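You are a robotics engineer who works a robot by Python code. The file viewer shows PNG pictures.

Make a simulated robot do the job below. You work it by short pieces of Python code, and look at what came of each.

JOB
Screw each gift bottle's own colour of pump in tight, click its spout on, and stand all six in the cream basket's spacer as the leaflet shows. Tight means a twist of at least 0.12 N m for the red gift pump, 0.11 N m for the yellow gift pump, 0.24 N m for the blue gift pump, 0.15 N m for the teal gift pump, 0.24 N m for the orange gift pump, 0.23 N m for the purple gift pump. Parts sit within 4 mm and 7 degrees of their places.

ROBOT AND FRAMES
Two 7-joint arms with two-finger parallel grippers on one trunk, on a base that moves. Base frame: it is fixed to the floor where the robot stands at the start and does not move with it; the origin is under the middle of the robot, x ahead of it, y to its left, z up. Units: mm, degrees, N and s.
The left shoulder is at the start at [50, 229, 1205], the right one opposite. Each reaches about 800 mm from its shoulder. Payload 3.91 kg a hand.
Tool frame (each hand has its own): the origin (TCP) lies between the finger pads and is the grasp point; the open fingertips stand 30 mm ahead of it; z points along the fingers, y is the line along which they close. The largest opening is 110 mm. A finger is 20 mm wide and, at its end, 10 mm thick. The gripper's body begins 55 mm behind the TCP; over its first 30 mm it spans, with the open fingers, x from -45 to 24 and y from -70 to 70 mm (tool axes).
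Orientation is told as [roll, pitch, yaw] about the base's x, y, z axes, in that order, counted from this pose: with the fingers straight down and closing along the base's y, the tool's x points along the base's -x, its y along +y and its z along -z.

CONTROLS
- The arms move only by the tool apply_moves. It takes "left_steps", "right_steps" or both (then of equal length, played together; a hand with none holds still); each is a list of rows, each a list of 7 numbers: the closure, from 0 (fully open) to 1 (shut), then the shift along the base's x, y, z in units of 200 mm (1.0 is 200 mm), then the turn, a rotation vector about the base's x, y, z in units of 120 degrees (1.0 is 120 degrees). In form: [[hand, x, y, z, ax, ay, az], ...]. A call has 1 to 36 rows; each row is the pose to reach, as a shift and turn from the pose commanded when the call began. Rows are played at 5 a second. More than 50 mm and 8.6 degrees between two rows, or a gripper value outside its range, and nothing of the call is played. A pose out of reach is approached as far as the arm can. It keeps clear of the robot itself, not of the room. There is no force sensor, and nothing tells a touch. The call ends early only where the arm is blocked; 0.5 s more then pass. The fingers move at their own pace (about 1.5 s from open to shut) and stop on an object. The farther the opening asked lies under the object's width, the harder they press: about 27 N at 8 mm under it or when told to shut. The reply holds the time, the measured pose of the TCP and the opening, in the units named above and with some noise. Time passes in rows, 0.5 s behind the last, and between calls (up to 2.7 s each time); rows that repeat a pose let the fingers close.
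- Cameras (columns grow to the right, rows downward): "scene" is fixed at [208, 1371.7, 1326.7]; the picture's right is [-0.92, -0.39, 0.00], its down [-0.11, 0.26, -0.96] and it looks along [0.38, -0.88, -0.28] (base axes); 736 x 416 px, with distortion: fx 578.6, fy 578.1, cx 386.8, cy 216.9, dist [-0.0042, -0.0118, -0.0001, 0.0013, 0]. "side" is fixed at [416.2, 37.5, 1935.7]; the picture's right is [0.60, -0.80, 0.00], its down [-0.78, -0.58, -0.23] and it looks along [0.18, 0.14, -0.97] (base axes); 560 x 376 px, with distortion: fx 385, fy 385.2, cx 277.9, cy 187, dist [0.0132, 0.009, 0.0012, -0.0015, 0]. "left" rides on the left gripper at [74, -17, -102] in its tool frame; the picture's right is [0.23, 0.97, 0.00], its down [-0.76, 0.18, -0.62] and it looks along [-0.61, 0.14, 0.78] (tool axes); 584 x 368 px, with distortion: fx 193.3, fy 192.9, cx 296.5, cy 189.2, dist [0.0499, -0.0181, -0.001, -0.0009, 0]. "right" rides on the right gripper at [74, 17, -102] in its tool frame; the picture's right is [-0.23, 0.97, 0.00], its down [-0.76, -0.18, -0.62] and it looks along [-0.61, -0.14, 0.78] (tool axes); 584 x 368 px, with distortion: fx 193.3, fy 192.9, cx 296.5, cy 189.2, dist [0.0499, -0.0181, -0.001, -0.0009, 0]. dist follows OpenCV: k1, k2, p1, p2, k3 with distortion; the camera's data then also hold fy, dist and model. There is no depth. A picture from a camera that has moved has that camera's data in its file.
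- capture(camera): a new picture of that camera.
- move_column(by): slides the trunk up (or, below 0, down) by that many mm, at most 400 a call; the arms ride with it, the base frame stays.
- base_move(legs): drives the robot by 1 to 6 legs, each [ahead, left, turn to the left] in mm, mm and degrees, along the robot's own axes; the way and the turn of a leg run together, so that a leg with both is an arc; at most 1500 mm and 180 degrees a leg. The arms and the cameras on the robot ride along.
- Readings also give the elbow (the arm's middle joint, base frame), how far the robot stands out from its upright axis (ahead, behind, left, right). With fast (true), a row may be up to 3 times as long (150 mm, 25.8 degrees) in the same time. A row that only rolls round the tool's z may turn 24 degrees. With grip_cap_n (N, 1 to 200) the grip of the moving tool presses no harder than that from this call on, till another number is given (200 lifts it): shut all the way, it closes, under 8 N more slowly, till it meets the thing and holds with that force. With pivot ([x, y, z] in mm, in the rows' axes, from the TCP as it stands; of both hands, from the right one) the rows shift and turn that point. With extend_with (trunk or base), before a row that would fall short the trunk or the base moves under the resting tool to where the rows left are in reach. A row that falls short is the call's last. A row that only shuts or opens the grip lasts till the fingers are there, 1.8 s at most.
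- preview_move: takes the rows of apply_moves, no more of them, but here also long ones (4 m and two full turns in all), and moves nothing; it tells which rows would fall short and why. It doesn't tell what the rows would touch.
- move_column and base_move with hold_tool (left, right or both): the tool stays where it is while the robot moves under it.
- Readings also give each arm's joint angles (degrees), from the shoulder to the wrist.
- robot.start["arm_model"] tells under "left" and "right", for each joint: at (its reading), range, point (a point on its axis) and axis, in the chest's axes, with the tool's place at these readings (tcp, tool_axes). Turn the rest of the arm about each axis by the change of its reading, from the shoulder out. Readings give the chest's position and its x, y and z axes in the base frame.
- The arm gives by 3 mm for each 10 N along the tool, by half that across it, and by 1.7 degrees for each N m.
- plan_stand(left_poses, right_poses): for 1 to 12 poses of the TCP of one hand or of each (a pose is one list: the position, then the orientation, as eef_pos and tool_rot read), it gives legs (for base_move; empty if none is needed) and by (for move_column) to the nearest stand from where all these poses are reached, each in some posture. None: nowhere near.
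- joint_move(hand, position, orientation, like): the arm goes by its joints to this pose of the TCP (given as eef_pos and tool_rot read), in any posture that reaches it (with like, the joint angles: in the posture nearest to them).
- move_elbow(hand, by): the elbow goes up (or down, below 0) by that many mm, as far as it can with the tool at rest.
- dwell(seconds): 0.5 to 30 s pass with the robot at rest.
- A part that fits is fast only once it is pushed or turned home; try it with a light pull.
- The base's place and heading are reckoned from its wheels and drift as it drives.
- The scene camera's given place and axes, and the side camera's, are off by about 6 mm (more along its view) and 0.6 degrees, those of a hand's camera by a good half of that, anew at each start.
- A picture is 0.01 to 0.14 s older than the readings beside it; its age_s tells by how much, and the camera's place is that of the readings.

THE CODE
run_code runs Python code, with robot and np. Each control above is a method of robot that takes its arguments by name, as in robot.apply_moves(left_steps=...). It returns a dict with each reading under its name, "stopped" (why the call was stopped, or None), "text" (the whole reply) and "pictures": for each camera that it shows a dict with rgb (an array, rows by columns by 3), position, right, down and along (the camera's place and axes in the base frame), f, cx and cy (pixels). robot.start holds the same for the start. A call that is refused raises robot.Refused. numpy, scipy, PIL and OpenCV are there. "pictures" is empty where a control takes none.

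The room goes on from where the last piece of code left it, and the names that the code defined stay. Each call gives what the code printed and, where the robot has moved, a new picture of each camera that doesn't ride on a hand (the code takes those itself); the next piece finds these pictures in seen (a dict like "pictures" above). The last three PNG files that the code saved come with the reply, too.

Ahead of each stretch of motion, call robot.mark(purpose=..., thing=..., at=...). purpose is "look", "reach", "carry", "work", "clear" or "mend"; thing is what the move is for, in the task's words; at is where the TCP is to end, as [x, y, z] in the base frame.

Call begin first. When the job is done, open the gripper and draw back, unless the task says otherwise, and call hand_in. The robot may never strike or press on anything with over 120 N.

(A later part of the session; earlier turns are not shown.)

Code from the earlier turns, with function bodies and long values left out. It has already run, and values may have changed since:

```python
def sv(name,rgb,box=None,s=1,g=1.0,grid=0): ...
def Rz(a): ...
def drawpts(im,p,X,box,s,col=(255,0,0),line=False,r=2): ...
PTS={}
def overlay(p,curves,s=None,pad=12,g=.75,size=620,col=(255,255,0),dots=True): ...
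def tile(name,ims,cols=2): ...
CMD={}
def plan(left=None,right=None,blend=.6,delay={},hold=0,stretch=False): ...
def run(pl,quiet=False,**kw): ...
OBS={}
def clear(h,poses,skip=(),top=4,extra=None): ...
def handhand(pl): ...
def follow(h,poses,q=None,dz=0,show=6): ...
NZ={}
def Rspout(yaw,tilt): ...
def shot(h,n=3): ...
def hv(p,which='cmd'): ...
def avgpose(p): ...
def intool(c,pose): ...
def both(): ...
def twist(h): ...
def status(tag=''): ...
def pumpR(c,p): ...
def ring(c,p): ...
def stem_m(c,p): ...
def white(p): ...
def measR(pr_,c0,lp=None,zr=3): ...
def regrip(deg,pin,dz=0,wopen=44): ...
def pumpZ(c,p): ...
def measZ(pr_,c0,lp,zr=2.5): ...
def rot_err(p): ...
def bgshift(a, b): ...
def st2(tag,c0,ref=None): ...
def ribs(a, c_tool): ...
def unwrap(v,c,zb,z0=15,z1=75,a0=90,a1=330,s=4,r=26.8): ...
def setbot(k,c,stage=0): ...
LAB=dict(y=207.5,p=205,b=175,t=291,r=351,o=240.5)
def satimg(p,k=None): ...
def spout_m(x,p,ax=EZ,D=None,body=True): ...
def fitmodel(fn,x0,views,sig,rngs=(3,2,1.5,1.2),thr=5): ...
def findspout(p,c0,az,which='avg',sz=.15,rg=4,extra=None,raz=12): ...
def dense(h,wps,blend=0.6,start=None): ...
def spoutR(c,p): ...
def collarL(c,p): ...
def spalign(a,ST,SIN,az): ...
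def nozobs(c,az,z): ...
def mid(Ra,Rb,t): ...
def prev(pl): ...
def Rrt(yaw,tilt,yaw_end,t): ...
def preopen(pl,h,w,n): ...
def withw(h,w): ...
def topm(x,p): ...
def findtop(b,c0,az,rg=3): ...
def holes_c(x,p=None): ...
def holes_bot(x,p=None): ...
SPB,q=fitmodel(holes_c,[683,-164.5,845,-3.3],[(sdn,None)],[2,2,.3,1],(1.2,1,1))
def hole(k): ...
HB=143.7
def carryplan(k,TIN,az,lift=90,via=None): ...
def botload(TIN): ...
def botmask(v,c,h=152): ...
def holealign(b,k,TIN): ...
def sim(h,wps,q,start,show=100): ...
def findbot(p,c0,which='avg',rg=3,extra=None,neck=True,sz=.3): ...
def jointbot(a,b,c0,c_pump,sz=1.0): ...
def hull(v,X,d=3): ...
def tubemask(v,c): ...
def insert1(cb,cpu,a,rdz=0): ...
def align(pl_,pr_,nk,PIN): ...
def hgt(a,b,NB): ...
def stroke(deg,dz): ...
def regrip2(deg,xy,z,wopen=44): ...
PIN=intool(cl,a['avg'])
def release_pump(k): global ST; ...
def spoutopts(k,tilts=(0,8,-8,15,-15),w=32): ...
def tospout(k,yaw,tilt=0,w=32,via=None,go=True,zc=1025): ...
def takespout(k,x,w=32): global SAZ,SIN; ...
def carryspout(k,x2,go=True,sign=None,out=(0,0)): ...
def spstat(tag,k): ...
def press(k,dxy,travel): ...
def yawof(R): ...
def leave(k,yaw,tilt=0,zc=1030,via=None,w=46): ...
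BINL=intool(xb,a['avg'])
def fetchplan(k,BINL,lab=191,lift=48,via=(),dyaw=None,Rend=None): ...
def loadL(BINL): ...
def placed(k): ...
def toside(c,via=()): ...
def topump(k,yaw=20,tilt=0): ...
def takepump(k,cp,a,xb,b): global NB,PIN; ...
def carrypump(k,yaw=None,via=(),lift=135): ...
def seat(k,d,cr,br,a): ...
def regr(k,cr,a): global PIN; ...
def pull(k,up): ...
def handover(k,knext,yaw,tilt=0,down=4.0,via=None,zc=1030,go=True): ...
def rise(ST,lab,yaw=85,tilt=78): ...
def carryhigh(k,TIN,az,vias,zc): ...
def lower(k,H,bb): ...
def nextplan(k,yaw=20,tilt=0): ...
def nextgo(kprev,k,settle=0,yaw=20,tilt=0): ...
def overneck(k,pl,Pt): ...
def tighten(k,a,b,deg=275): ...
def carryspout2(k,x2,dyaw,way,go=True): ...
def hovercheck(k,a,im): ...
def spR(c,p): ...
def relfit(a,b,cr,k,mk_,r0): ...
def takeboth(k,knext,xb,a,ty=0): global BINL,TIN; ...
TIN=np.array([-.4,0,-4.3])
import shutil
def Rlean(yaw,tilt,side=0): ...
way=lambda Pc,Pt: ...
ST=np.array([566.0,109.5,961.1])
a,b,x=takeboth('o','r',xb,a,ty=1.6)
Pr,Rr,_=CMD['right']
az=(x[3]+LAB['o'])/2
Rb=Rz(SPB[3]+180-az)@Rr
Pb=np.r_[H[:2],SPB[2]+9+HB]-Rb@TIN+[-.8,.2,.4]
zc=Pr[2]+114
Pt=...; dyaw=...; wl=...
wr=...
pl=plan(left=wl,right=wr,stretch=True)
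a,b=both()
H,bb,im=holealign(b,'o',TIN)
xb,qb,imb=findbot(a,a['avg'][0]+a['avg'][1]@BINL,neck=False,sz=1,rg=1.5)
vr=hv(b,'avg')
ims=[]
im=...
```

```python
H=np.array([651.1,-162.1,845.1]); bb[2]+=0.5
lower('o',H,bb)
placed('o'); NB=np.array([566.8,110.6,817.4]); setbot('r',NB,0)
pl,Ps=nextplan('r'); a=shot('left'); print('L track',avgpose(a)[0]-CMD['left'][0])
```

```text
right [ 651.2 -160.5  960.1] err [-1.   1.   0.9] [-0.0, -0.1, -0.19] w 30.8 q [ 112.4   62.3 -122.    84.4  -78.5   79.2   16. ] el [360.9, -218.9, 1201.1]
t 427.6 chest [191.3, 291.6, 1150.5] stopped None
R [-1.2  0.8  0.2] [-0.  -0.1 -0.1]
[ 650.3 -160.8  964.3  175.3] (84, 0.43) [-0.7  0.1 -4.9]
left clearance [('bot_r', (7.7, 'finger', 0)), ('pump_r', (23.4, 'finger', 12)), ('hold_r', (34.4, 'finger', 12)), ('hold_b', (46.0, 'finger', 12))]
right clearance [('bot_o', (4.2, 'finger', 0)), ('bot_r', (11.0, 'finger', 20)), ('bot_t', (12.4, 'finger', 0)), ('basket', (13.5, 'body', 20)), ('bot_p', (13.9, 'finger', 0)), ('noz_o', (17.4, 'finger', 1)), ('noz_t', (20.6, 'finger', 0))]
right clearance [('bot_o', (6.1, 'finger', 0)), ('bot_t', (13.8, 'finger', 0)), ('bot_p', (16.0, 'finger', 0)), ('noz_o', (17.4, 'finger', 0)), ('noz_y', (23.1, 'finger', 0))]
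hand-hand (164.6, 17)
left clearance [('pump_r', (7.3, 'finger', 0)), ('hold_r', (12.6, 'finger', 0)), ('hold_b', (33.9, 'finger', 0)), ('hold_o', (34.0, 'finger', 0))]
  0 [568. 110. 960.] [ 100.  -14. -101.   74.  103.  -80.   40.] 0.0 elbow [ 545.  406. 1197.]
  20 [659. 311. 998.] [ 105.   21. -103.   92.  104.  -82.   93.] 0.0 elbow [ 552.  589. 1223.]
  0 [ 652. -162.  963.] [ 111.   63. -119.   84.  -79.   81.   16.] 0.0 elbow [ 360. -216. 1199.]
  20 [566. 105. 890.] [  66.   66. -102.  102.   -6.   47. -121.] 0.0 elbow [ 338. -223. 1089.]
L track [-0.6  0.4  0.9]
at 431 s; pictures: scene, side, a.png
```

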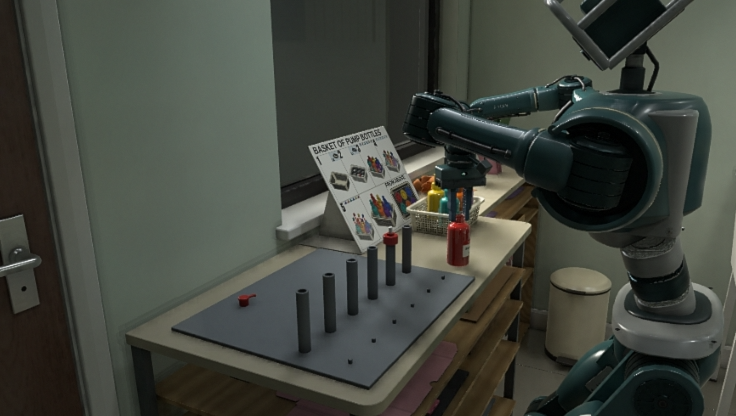

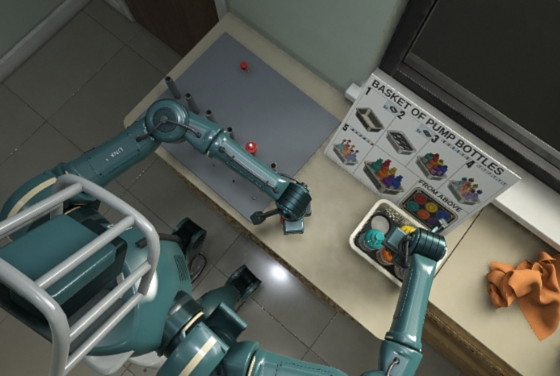

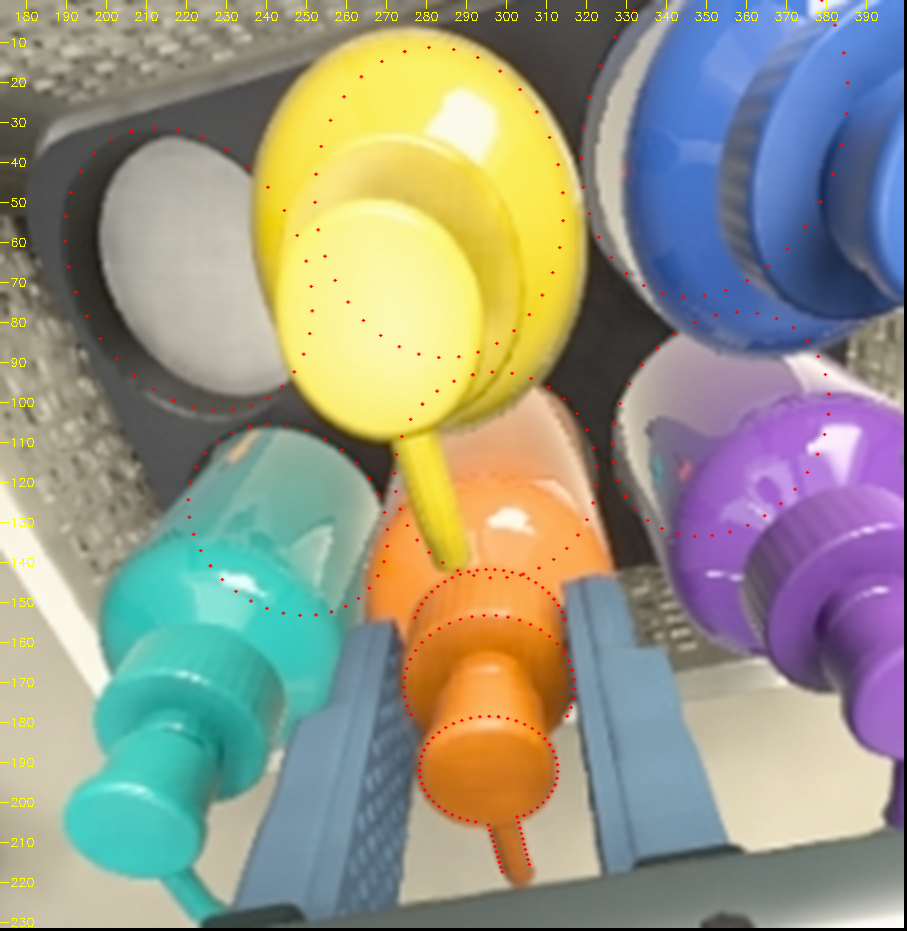

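```python
a,b,cp,xb=nextgo('o','r')
```

```text
left [660.1 309.5 999.1] err [ 0.9 -1.2  1.4] [0.0, 0.0, -0.1] w 49.4 q [ 109.4   19.7 -108.2   91.7  108.4  -78.5   91.2] el [545.3, 587.9, 1239.5]
right [565.4 105.3 888.8] err [-0.9  0.2 -1.6] [0.09, -0.13, 0.21] w 75.7 q [  67.1   66.  -103.3  102.1   -5.4   46.9 -121.3] el [339.1, -220.5, 1086.0]
t 437.0 chest [192.0, 291.3, 1149.0] stopped None
pump [660.3 310.8 957.6] (91, 0.27) BA [659.2 310.7 957.5] track [ 0.9 -0.7  1. ]
bottle [565.3 110.7 817.4] (61, 0.3) in tool [-68.6  -0.9  19.6] track [-0.6  0.6 -1.8]
at 438 s; pictures: scene, side, a.png
```

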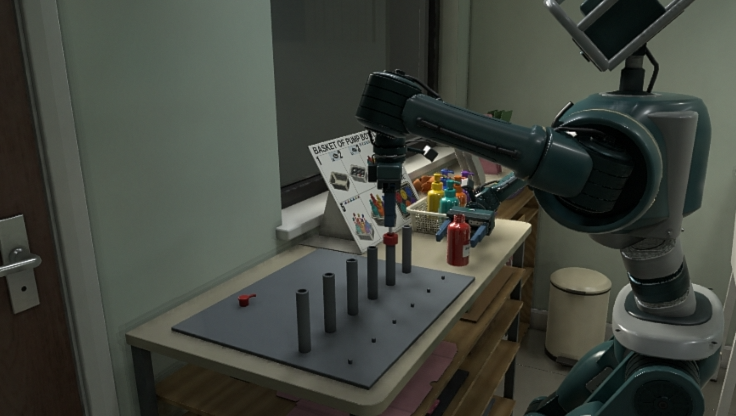

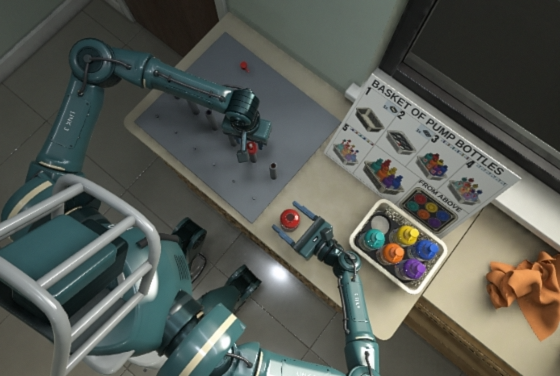

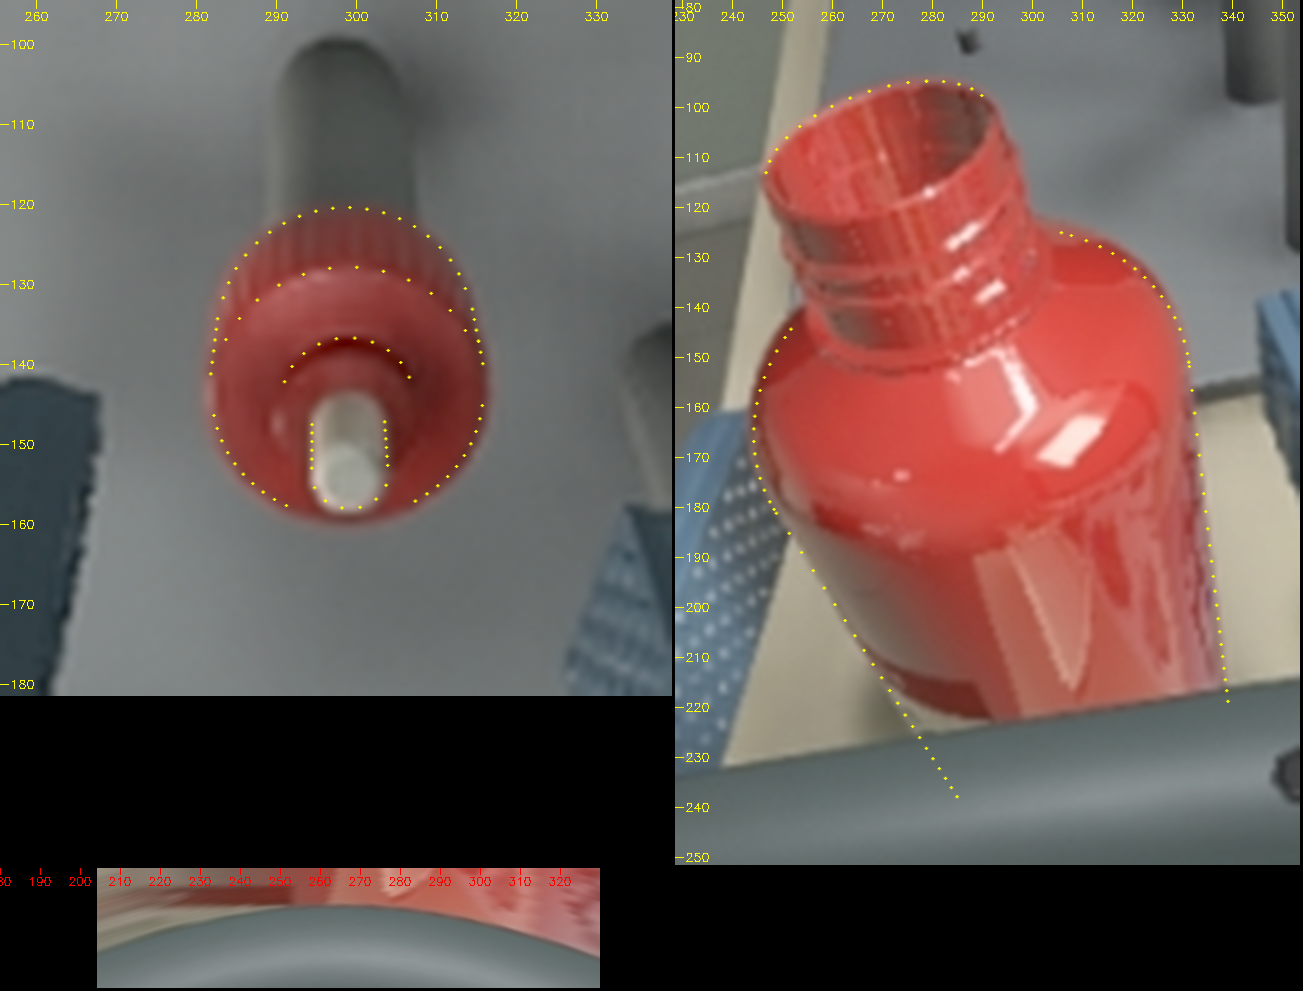

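```python
LAB['r']=189.7
a,b=takepump('r',cp,a,xb,b); NB[:2]=(NB[:2]+[566.0,110.6])/2; pl,Pt=carrypump('r'); print(Pt)
shutil.copy('a.png','b.png')
if np.hypot(*PIN[:2])<1.8 and 30<a['w']<32 and 51<b['w']<54:
    a,b,cpu,cb=overneck('r',pl,Pt)
```

```text
left [659.3 309.3 953. ] err [-0.2 -1.8 -0.2] [-0.13, 0.06, 0.1] w 31.2 q [ 104.8   19.1 -110.3   92.   104.   -74.5   92.4] el [551.2, 581.7, 1220.7]
right [565.4 105.2 889. ] err [-0.2  0.  -1.4] [-0.01, -0.1, 0.21] w 52.0 q [  67.2   66.  -103.3  102.1   -5.4   46.9 -121.2] el [339.1, -220.5, 1086.0]
t 440.1 chest [192.1, 291.3, 1149.0] stopped None
pump [660.4 309.6 957.6] (58, 0.24) PIN [-0.4  0.2 -4.6]
bottle [565.9 111.9 818.2] (29, 0.52) in tool [-67.7  -0.4  20.8] track [ 0.   0.5 -1.7]
left clearance [('bot_r', (10.4, 'load', 7)), ('hold_r', (33.4, 'load', 0)), ('hold_o', (39.5, 'load', 1)), ('hold_b', (88.5, 'load', 0)), ('hold_p', (165.3, 'load', 0))]
hand-hand (68.8, 12)
13 rows: every row is in reach
[[659.5, 311.1, 955.7], [659.5, 311.1, 970.9], [659.5, 311.1, 1002.3], [659.5, 311.1, 1039.0], [659.4, 310.8, 1073.9], [652.2, 295.5, 1094.1], [634.6, 258.0, 1095.1], [615.6, 217.4, 1094.3]]
[ 565.7  111.  1075.9]
left [ 566.4  112.6 1074.4] err [ 0.7  1.6 -1.5] [0.06, 0.13, -0.0] w 31.2 q [116.4 -13.5 -98.5  69.9 119.3 -85.9 104.2] el [520.2, 408.6, 1275.6]
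t 446.3 chest [192.1, 291.3, 1149.4] stopped None
pump [ 566.9  111.9 1079.3] (55, 0.24) [-0.4  0.1 -4.7] track [ 0.8  0.7 -1.4]
left sees [569.8 112.2 818.2] (60, 0.37) right sees [566.7 112.2 816.8] (47, 0.45) joint [566.2 111.5 817. ] (104, 0.46)
at 447 s; pictures: scene, side, b.png, a.png
```

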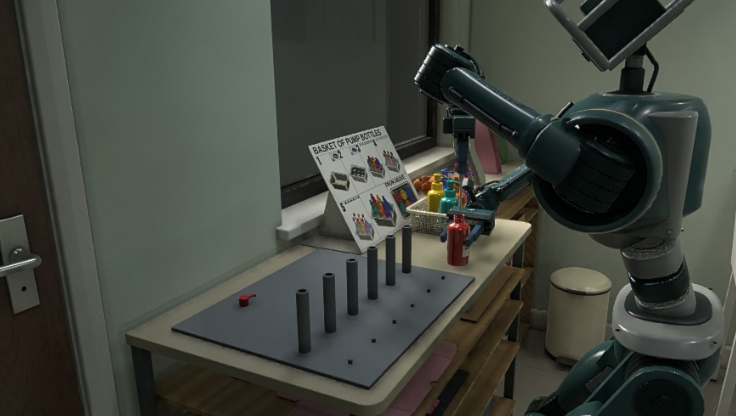

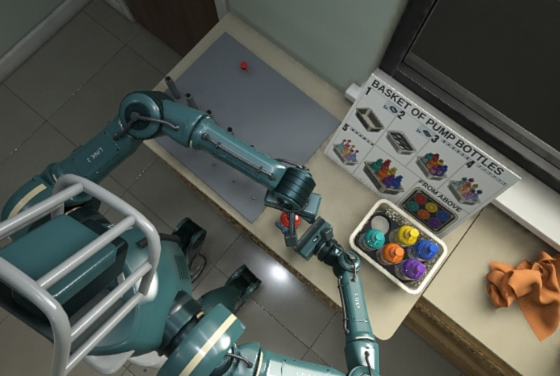

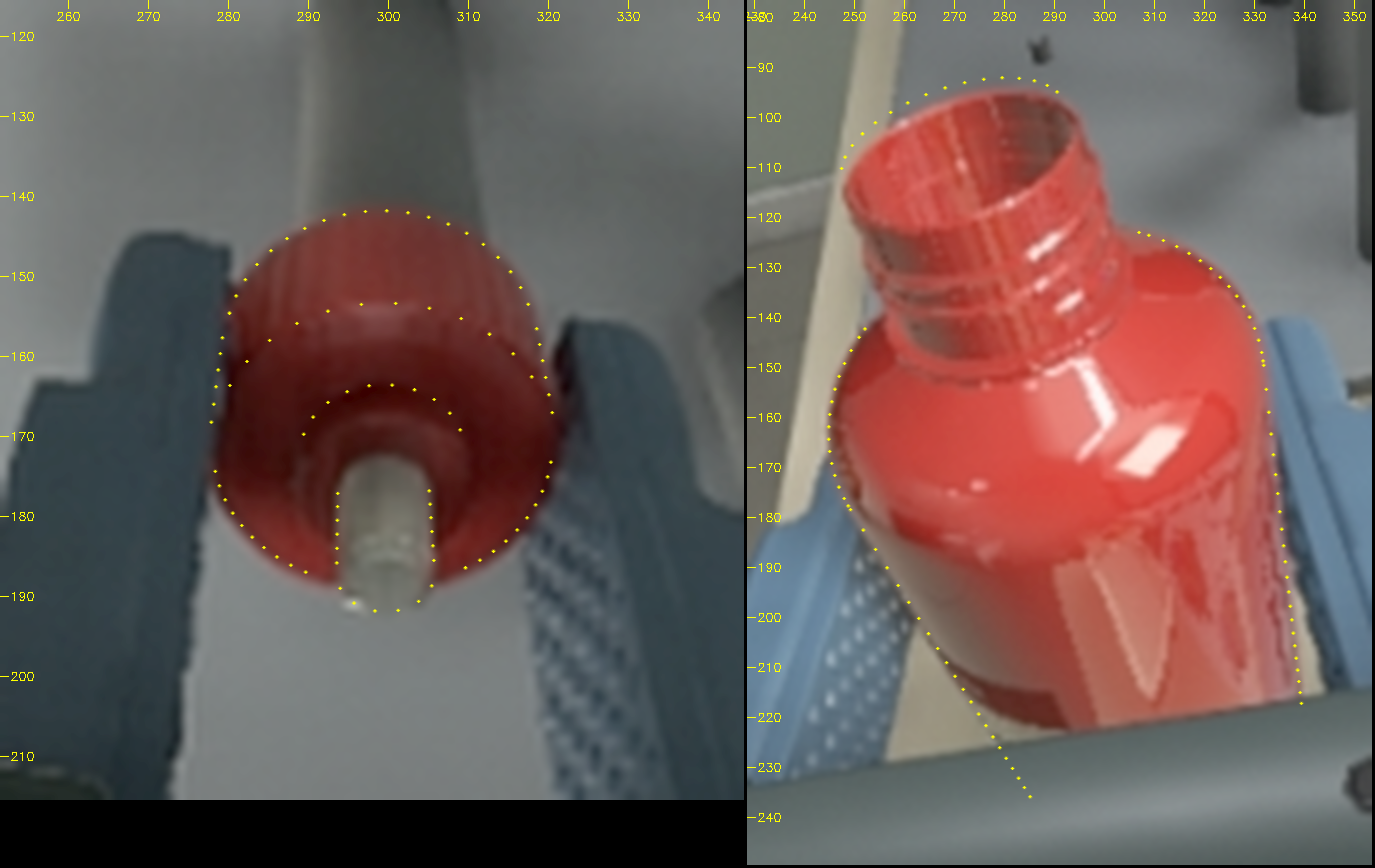

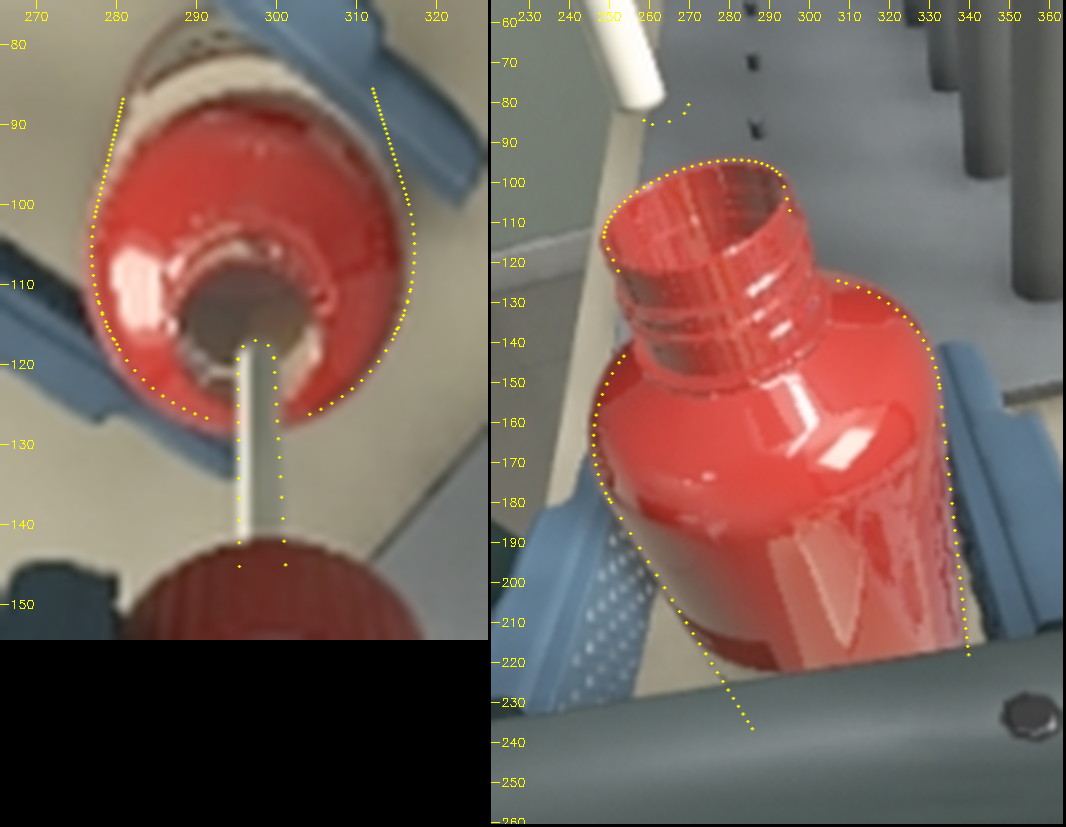

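```python
NB=np.array([566.6,111.6,817.5]); e=a['avg'][0]-CMD['left'][0]
tgt=np.r_[cpu[:2]+[2.0,0.0]-.5*e[:2],817.6]
robot.mark(purpose='carry',thing='red gift pump',at=[NB[0],NB[1],NB[2]+160])
insert1(tgt,cpu,a); a,b=both(); d,cr,br,ims=align(a,b,NB,PIN); tile('a.png',ims,2)
```

```text
left [568.7 111.2 975.3] err [ 1.   0.2 -1. ] [0.06, 0.13, -0.0] w 31.2 q [ 107.4  -14.7 -106.4   73.5  112.8  -75.8  106.7] el [533.3, 400.7, 1231.1]
t 449.3 chest [192.5, 292.5, 1149.8] stopped None
R: bottle [566.  111.7 818.3] (26, 0.31) collar [567.2 111.3 981. ] (21, 0.12) | L: bottle [567.7 111.7 817.5] (47, 0.43) collar [569.1 111.3 980.9] | lateral [-1.15, -1.14] prior [-2.5  0.3] -> move [-1.37, 0.43] track [ 1.2  0.  -0. ]
at 450 s; pictures: scene, side, a.png
```

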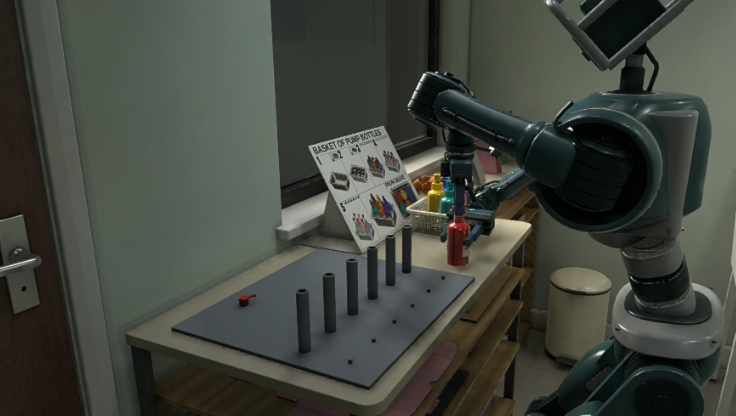

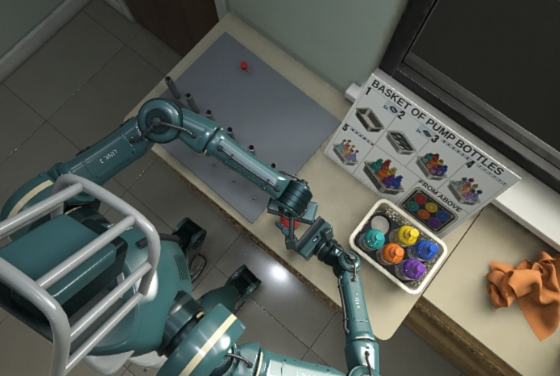

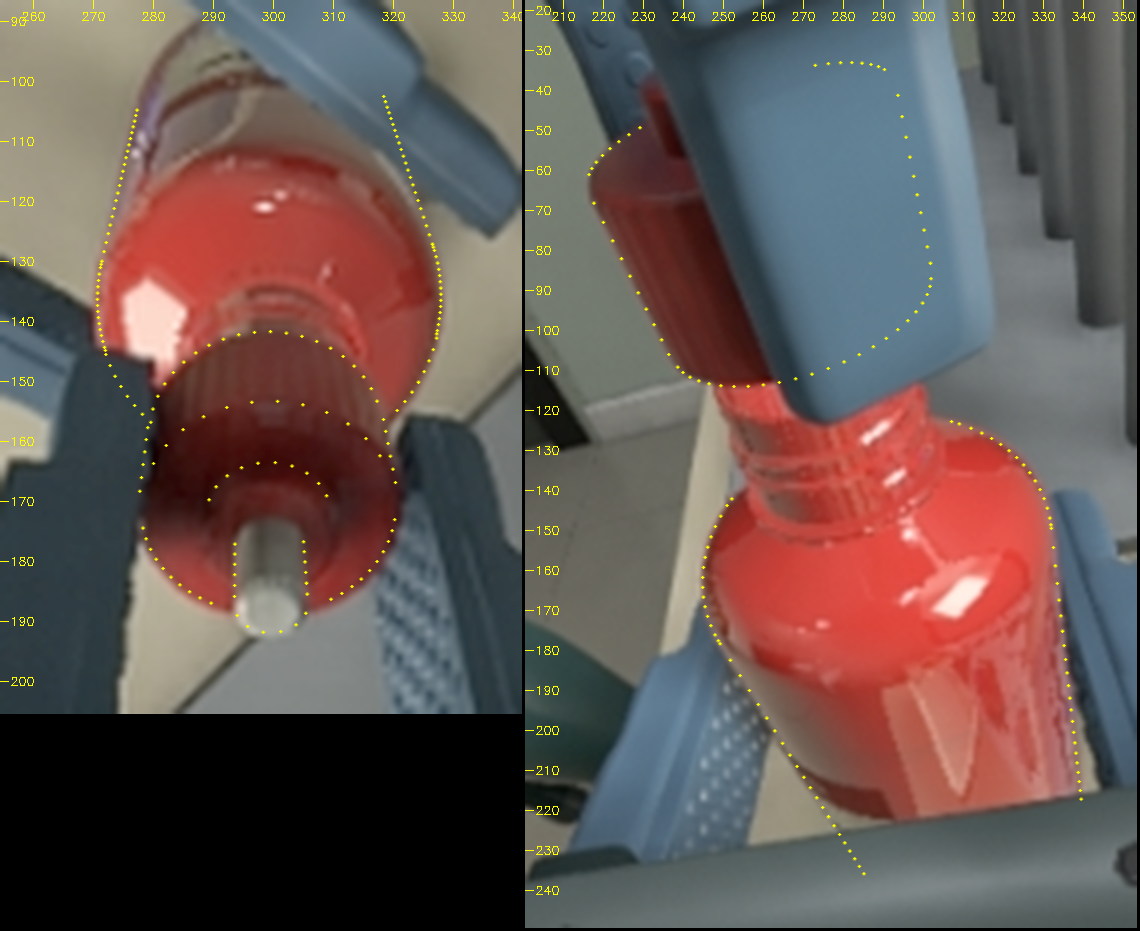

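```python
a,b,cr,im=seat('r',d*.9,cr,br,a); ims=[im]
h=cr[2]-NB[2]
if 146.5<h<149.8:
    robot.mark(purpose='work',thing='red gift pump',at=(CMD['left'][0]+[0,0,-2.8]).tolist())
    a,b,cr,im=stroke(262,-2.7); ims.append(im)
tile('a.png',ims,2)
```

```text
stem by left [566.3 111.8 965.4] by right [565.32, 111.6, 965.24] (20, 0.11) height 147.7 | L [-0.4  0.2  1.3] [0.08, -0.08, 0.1] | R [-0.3  0.4 -1.7] [-0.09, -0.06, 0.19] J7 107.5 w 31.2 52.2
dz -16.817930817424724
stem by left [566.7 111.9 962. ] by right [566.81, 111.58, 962.51] (51, 0.27) height 145.0 | L [-0.1  0.3  0.6] [0.21, -0.02, -0.16] | R [ 0.4  0.4 -1.7] [-0.12, 0.12, 0.03] J7 -151.9 w 31.2 52.2
at 457 s; pictures: scene, side, a.png
```

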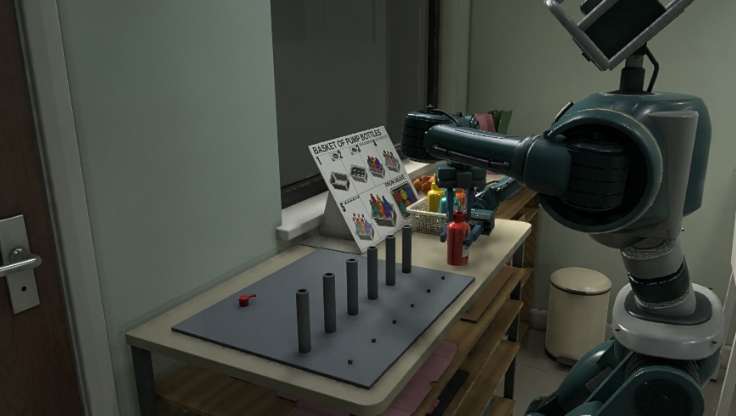

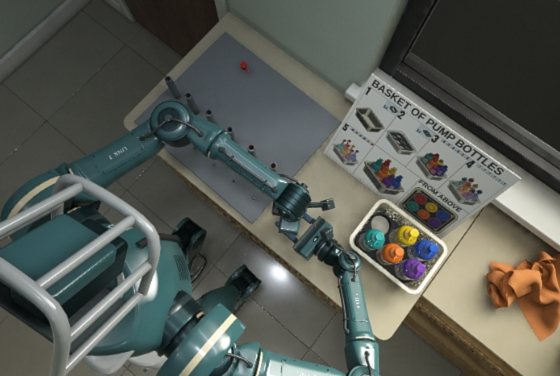

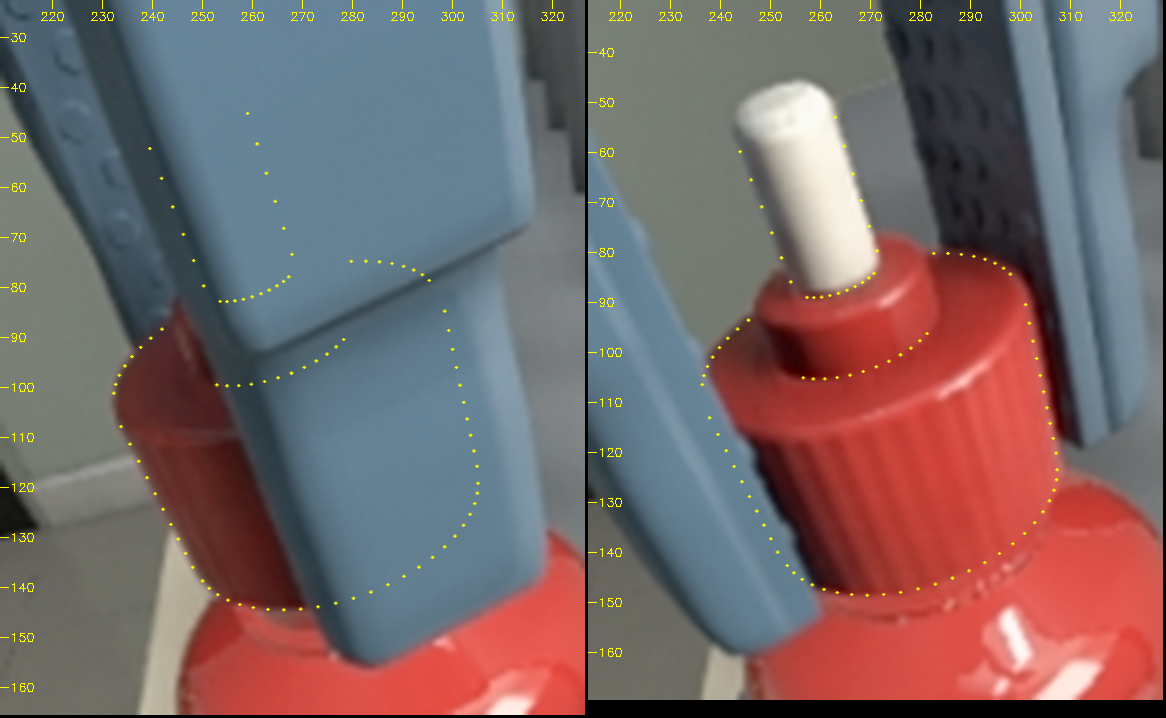

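```python
a,b,cr=regr('r',cr+[0,0,.8],a)
if np.hypot(*PIN[:2])<1.8 and -5.2<PIN[2]<-2: a,b,cr=tighten('r',a,b,282)
```

```text
pump [566.7 111.5 962.9] (62, 0.24) PIN [ 0.3  0.2 -3.6]
stem by left [566.7 111.5 962.9] by right [566.03, 111.6, 962.41] (35, 0.08) height 144.9 | L [ 0.4 -0.  -0.2] [0.02, 0.12, -0.16] | R [ 0.1  0.4 -1.7] [-0.12, -0.03, 0.12] J7 143.9 w 30.9 52.2
stem by left [566.9 110.7 960.3] by right [567.24, 111.59, 960.07] (33, 0.25) height 142.6 | L [ 0.6 -0.8 -0.2] [-0.31, 0.2, 0.99] | R [ 0.6  0.5 -1.5] [-0.1, 0.09, -0.9] J7 -132.7 w 30.8 52.2
twist L 0.68 R -0.60 N m
at 466 s; pictures: scene, side, a.png, b.png
```

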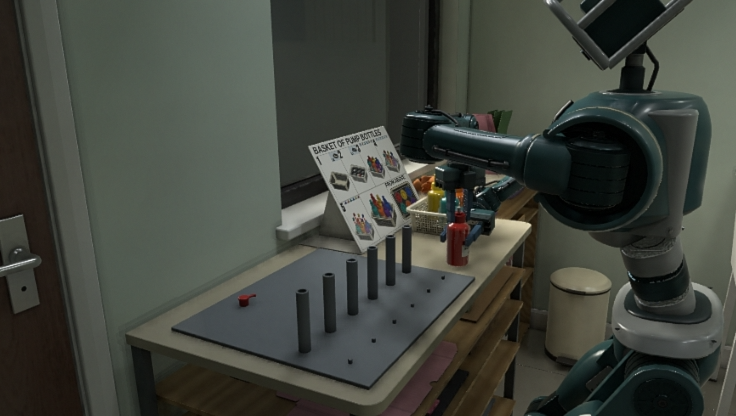

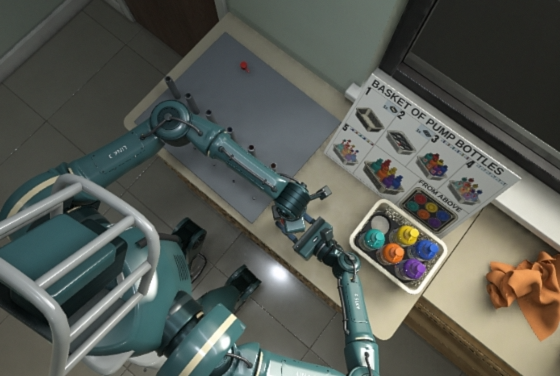

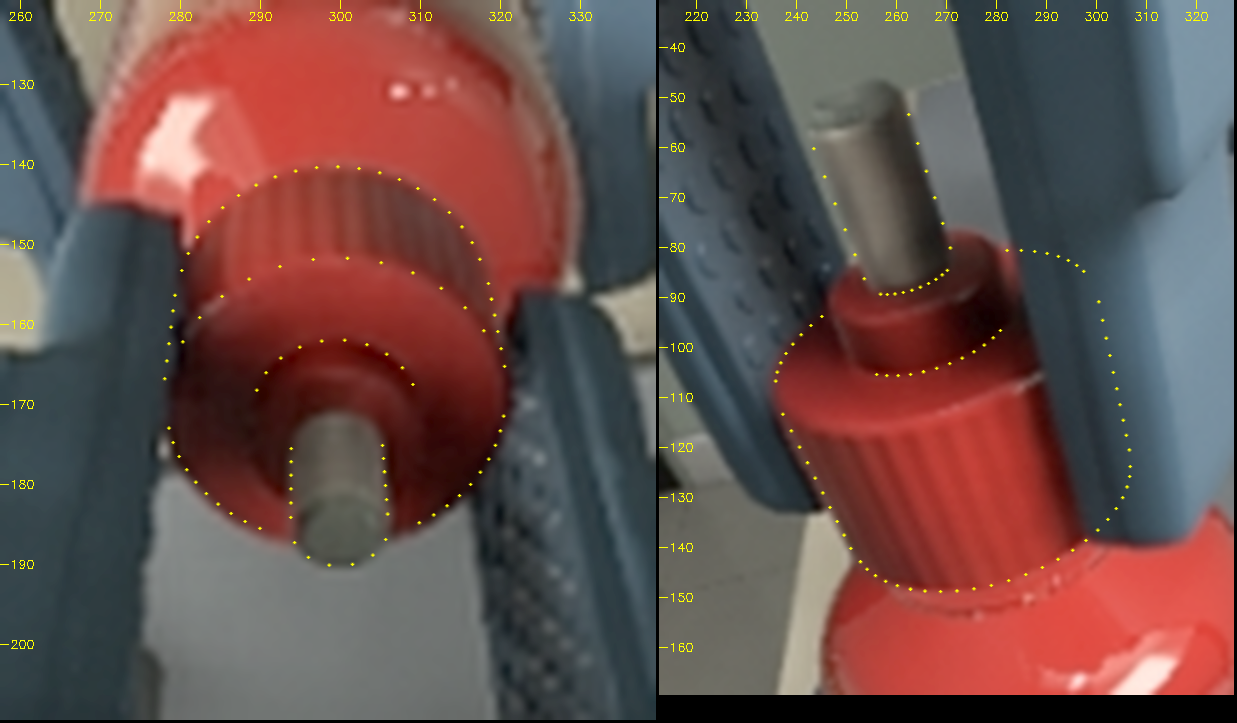

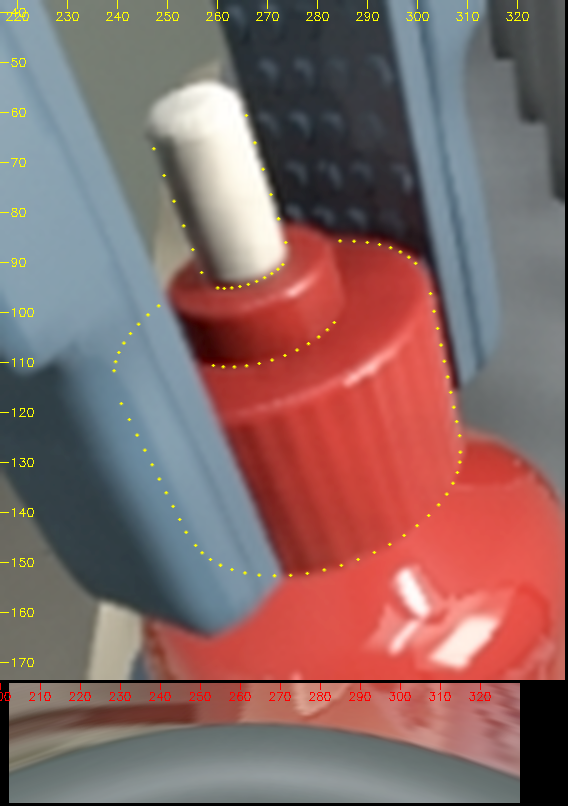

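```python
im,uw,a,b=release_pump('r'); print(rot_err(a),rot_err(b),'yaw',yawof(CMD['left'][1]))
ST[2]=960.8
tile('a.png',[im,unwrap(hv(b,'avg'),ST,NB[2],a0=200,a1=330)],1)
sp=PTS['sp_r']; Pc,Rc,_=CMD['left']
for yaw,tilt in((-132,-20),(-132,-24)):
    R=Rspout(yaw,tilt); Ps=sp-[0,0,5]-R[:,2]*24; print(yaw,tilt,Ps)
    wl=[(Pc+[0,0,50],None,42,25),(np.r_[700,270,1024],Rspout(-180,tilt/2),36),(np.r_[830,450,995],Rspout(yaw-8,tilt),32),(Ps+[-4,-4,75],R,32),(Ps+[0,0,27],None,32,28)]
    pl=plan(left=wl); clear('left',pl['left'][2:]); clear('left',[(Ps,R,30)]); handhand(pl); q=follow('left',pl['left']+[(Ps,R,30)],show=4); prev({'left':pl['left']+[(Ps,R,30)]})
    Rt=Rz(LAB['r']-251)@R; Pt=ST+[0,0,.5]-Rt[:,2]*24
    handhand({'left':[(Pt,Rt,19)]}); sim('left',[(Ps+[-30,-30,130],R),(Pt+[0,0,40],Rt),(Pt,Rt)],q,[Ps,R,19])
```

```text
stem by left [567.3 111.  960.5] by right [566.5, 111.57, 960.03] (55, 0.33) height 142.5 | L [ 1.  -0.5 -0. ] [-0.08, -0.29, 0.05] | R [ 0.3 -0.4 -1. ] [-0.09, -0.07, 0.18] J7 -133.4 w 41.9 52.2
left sees [565.6 110.9 960.2] (82, 0.53)
ST [566.1 111.2 961.2]
[-0.1 -0.3  0.1] [-0.1 -0.1  0.2] yaw 136.00000000000003
-132 -20 [882.1 517.3 861.8]
left clearance [('bot_r', (13.2, 'finger', 0)), ('sp_r', (14.5, 'finger', 16)), ('table', (31.8, 'finger', 16)), ('hold_o', (49.4, 'finger', 3))]
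left clearance [('sp_r', (4.0, 'finger', 0)), ('table', (4.8, 'finger', 0)), ('hold_t', (123.0, 'body', 0)), ('hold_p', (127.7, 'body', 0))]
hand-hand (24.3, 0)
  0 [566. 112. 960.] [  94.  -12.  -95.   75.   95.  -86. -133.] 0.0 elbow [ 550.  411. 1171.]
  4 [ 610.  164. 1012.] [ 101.   -2.  -94.   80.   99.  -86. -124.] 0.0 elbow [ 559.  464. 1211.]
  8 [ 706.  279. 1022.] [ 104.   14.  -98.   84.   93.  -84. -106.] 0.0 elbow [ 559.  555. 1221.]
  12 [ 808.  419. 1000.] [ 102.   23. -105.   72.   86.  -82.  -95.] 0.0 elbow [ 552.  602. 1208.]
  16 [880. 515. 912.] [  90.   19. -108.   42.   84.  -73. -101.] 0.0 elbow [ 563.  578. 1147.]
  19 [882. 517. 862.] [  85.   16. -108.   36.   83.  -69. -103.] 0.0 elbow [ 564.  563. 1117.]
20 rows: every row is in reach
hand-hand (46.2, 0)
   left err 0.0 end [103. -11. -98.  91.  82. -80. -86.] min [  85.  -11. -109.   37.   82.  -83. -102.] max [107.  24. -96.  95.  86. -69. -83.]
-132 -24 [881.  516.2 861.1]
left clearance [('bot_r', (13.2, 'finger', 0)), ('sp_r', (14.0, 'finger', 16)), ('table', (31.4, 'finger', 16)), ('hold_o', (49.3, 'finger', 3))]
left clearance [('sp_r', (4.0, 'finger', 0)), ('table', (4.4, 'finger', 0)), ('hold_p', (118.3, 'body', 0)), ('hold_t', (119.3, 'body', 0))]
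hand-hand (24.4, 0)
  0 [566. 112. 960.] [  94.  -12.  -95.   75.   95.  -86. -133.] 0.0 elbow [ 550.  411. 1171.]
  4 [ 610.  164. 1012.] [ 101.   -2.  -94.   81.   98.  -86. -123.] 0.0 elbow [ 559.  465. 1211.]
  8 [ 706.  279. 1022.] [ 104.   15.  -99.   85.   91.  -83. -104.] 0.0 elbow [ 558.  557. 1222.]
  12 [ 807.  418. 1000.] [ 103.   23. -106.   74.   82.  -82.  -92.] 0.0 elbow [ 551.  602. 1210.]
  16 [879. 514. 911.] [  91.   19. -109.   47.   79.  -73.  -96.] 0.0 elbow [ 562.  583. 1149.]
  19 [881. 516. 861.] [  85.   17. -110.   41.   79.  -68.  -97.] 0.0 elbow [ 563.  569. 1120.]
20 rows: every row is in reach
hand-hand (45.9, 0)
   left err 0.0 end [103. -11. -99.  94.  78. -80. -82.] min [  86.  -11. -110.   42.   78.  -83.  -96.] max [107.  24. -97.  98.  82. -68. -79.]
at 472 s; pictures: scene, side, a.png
```

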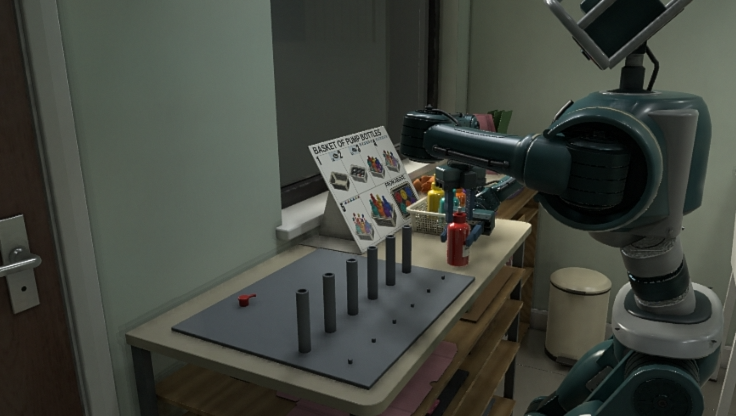

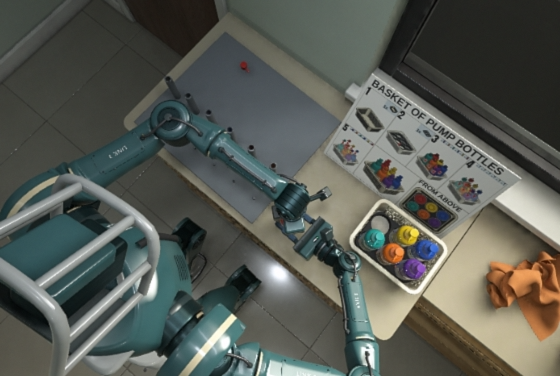

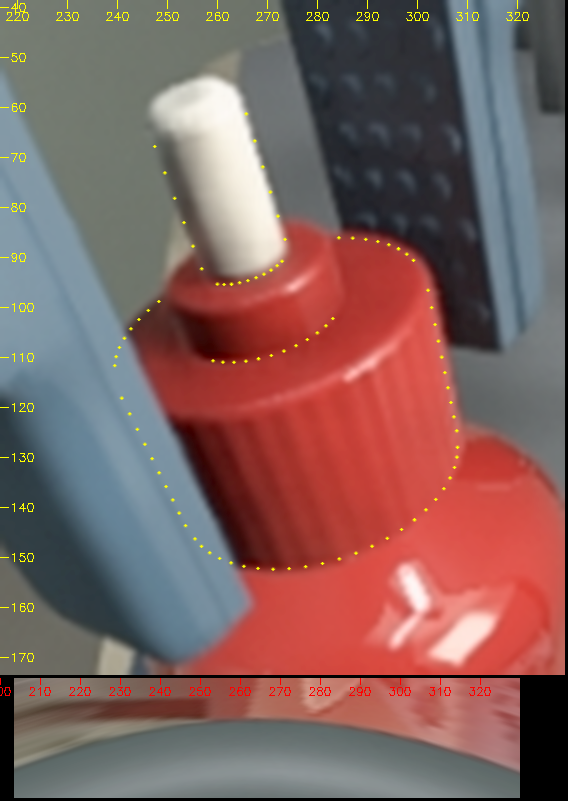

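```python
LAB['r']=189.5; yaw,tilt=-130,-21
R=Rspout(yaw,tilt); Ps=sp-[0,0,5]-R[:,2]*24
wl=[(Pc+[0,0,50],None,42,25),(np.r_[700,270,1024],Rspout(-180,tilt/2),36),(np.r_[830,450,995],Rspout(yaw-8,tilt),32),(Ps+[-4,-4,75],R,32),(Ps+[0,0,27],None,32,28)]
pl=plan(left=wl); robot.mark(purpose='reach',thing='red spout',at=Ps.tolist()); run(pl)
a=shot('left'); a['avg']=avgpose(a); x,q,vl=findspout(a,sp,NZ['r']); print(x,q,'BA',sp,'track',a['avg'][0]-CMD['left'][0])
tile('a.png',[overlay(vl,spout_m(x,vl),s=8,pad=45,g=.7)],1)
```

```text
left [881.3 516.5 887.9] err [-0.7 -0.4 -0.7] [-0.0, 0.0, -0.0] w 32.1 q [  87.    17.1 -106.3   38.7   80.5  -72.4  -99.8] el [562.6, 569.2, 1129.3]
t 476.5 chest [193.4, 292.1, 1149.0] stopped None
[ 886.6  521.3  844.2 -108.7] (74, 0.21) BA [887.6 523.4 844.2] track [ 0.1 -0.4 -0.2]
at 477 s; pictures: scene, side, a.png
```

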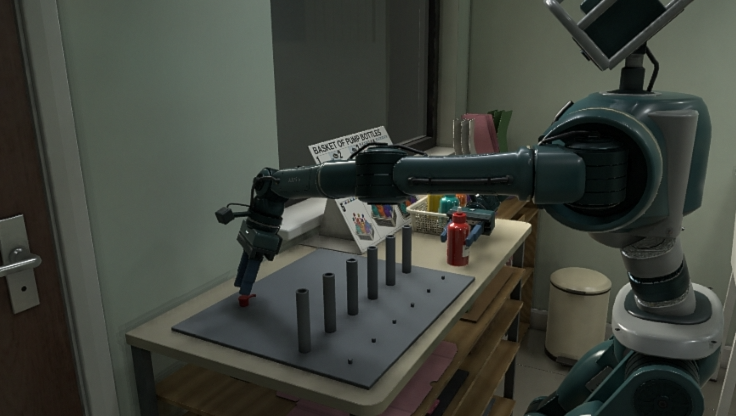

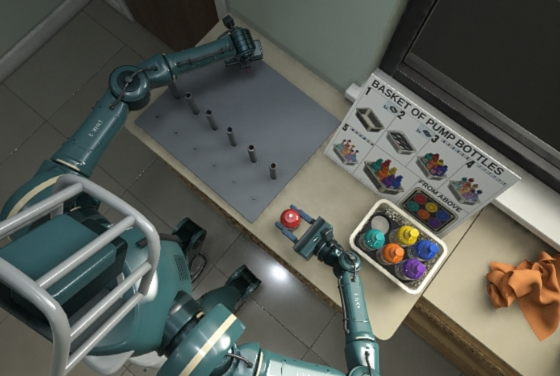

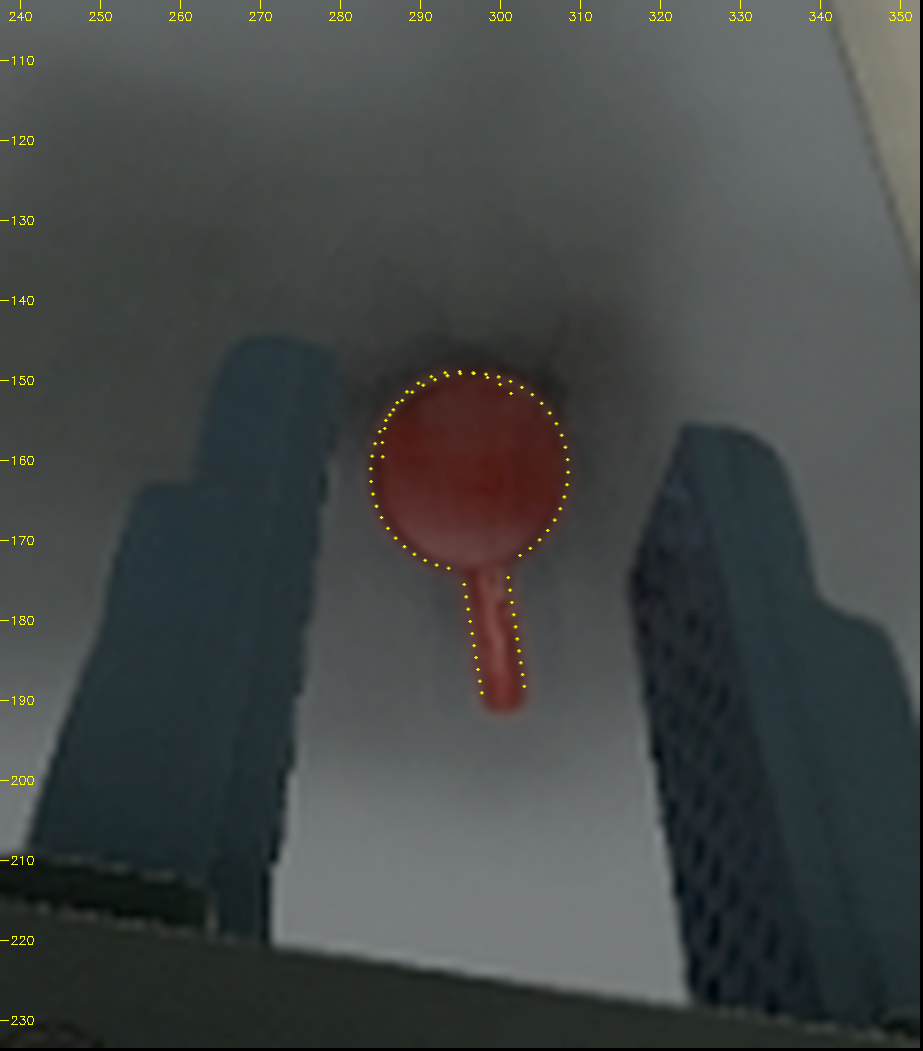

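```python
e=a['avg'][0]-CMD['left'][0]
c=np.r_[.85*x[:2]+.15*sp[:2],844.3]; Ps=c-[0,0,5.6]-R[:,2]*23.5-np.r_[.6*e[:2],0]; clear('left',[(Ps,R,30)])
pl=plan(left=[(Ps+[0,0,14],None,31,14),(Ps,None,30,10)]); pl['left'].append((Ps,R,8)); run(pl)
a=shot('left'); a['avg']=avgpose(a)
x2,q,vl=findspout(a,c,x[3],sz=.2,rg=2.4,raz=0); SIN=intool(x2,a['avg']); SAZ=a['avg'][1].T@Rz(x2[3])@np.array([1.,0,0]); print(x2,q,'SIN',SIN,'prior',intool(c,a['avg']))
tile('a.png',[overlay(vl,spout_m(x2,vl),s=8,pad=25,g=.6)],1); OBS.pop('sp_r')
dy=(LAB['r']-x2[3]+180)%360-180
way=lambda Pc,Pt:[(Pc+[-3,-3,28],0,22),(Pc+[-35,-40,110],.1,40),(np.array([740,310,1015.]),.5,44),(np.r_[Pt[:2]+[50,60],1022],.9,44)]
pl=carryspout2('r',x2,dy,way,go=False); follow('left',pl['left'],show=4);
```

```text
left clearance [('table', (3.7, 'finger', 0)), ('sp_r', (3.7, 'finger', 0)), ('hold_t', (123.3, 'body', 0)), ('hold_p', (124.4, 'body', 0))]
left [880.3 515.1 859.1] err [-1.  -0.3 -1.5] [0.02, -0.14, -0.04] w 18.8 q [  83.8   15.5 -106.    35.8   79.5  -69.9  -99.9] el [561.8, 560.0, 1109.5]
t 481.6 chest [193.5, 292.1, 1149.0] stopped None
[ 887.7  521.1  844.3 -107.9] (31, 0.25) SIN [ 3.1 -0.1 17.6] prior [ 2.8 -1.1 17.5]
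turn -62.61781822233627
left clearance [('bot_r', (1.6, 'load', 17)), ('hold_o', (47.0, 'load', 11)), ('hold_r', (62.0, 'finger', 10)), ('hold_b', (94.6, 'finger', 8)), ('hold_p', (115.9, 'body', 5))]
hand-hand (60.4, 17)
18 rows: every row is in reach
  0 [881. 515. 863.] [  84.   16. -106.   37.   80.  -70. -100.] 0.0 elbow [ 564.  563. 1114.]
  4 [842. 468. 968.] [  97.   23. -105.   62.   80.  -81.  -93.] 0.0 elbow [ 555.  604. 1180.]
  8 [ 751.  328. 1010.] [ 103.   18. -101.   84.   82.  -84.  -89.] 0.0 elbow [ 558.  573. 1213.]
  12 [ 633.  200. 1021.] [105.   4. -97.  95.  83. -84. -87.] 0.0 elbow [ 559.  501. 1226.]
  16 [ 557.  113. 1002.] [102. -11. -95.  91.  81. -84. -86.] 0.0 elbow [ 547.  422. 1212.]
  17 [ 557.  113. 1000.] [102. -11. -94.  91.  80. -85. -86.] 0.0 elbow [ 548.  422. 1208.]
at 483 s; pictures: scene, side, a.png
```

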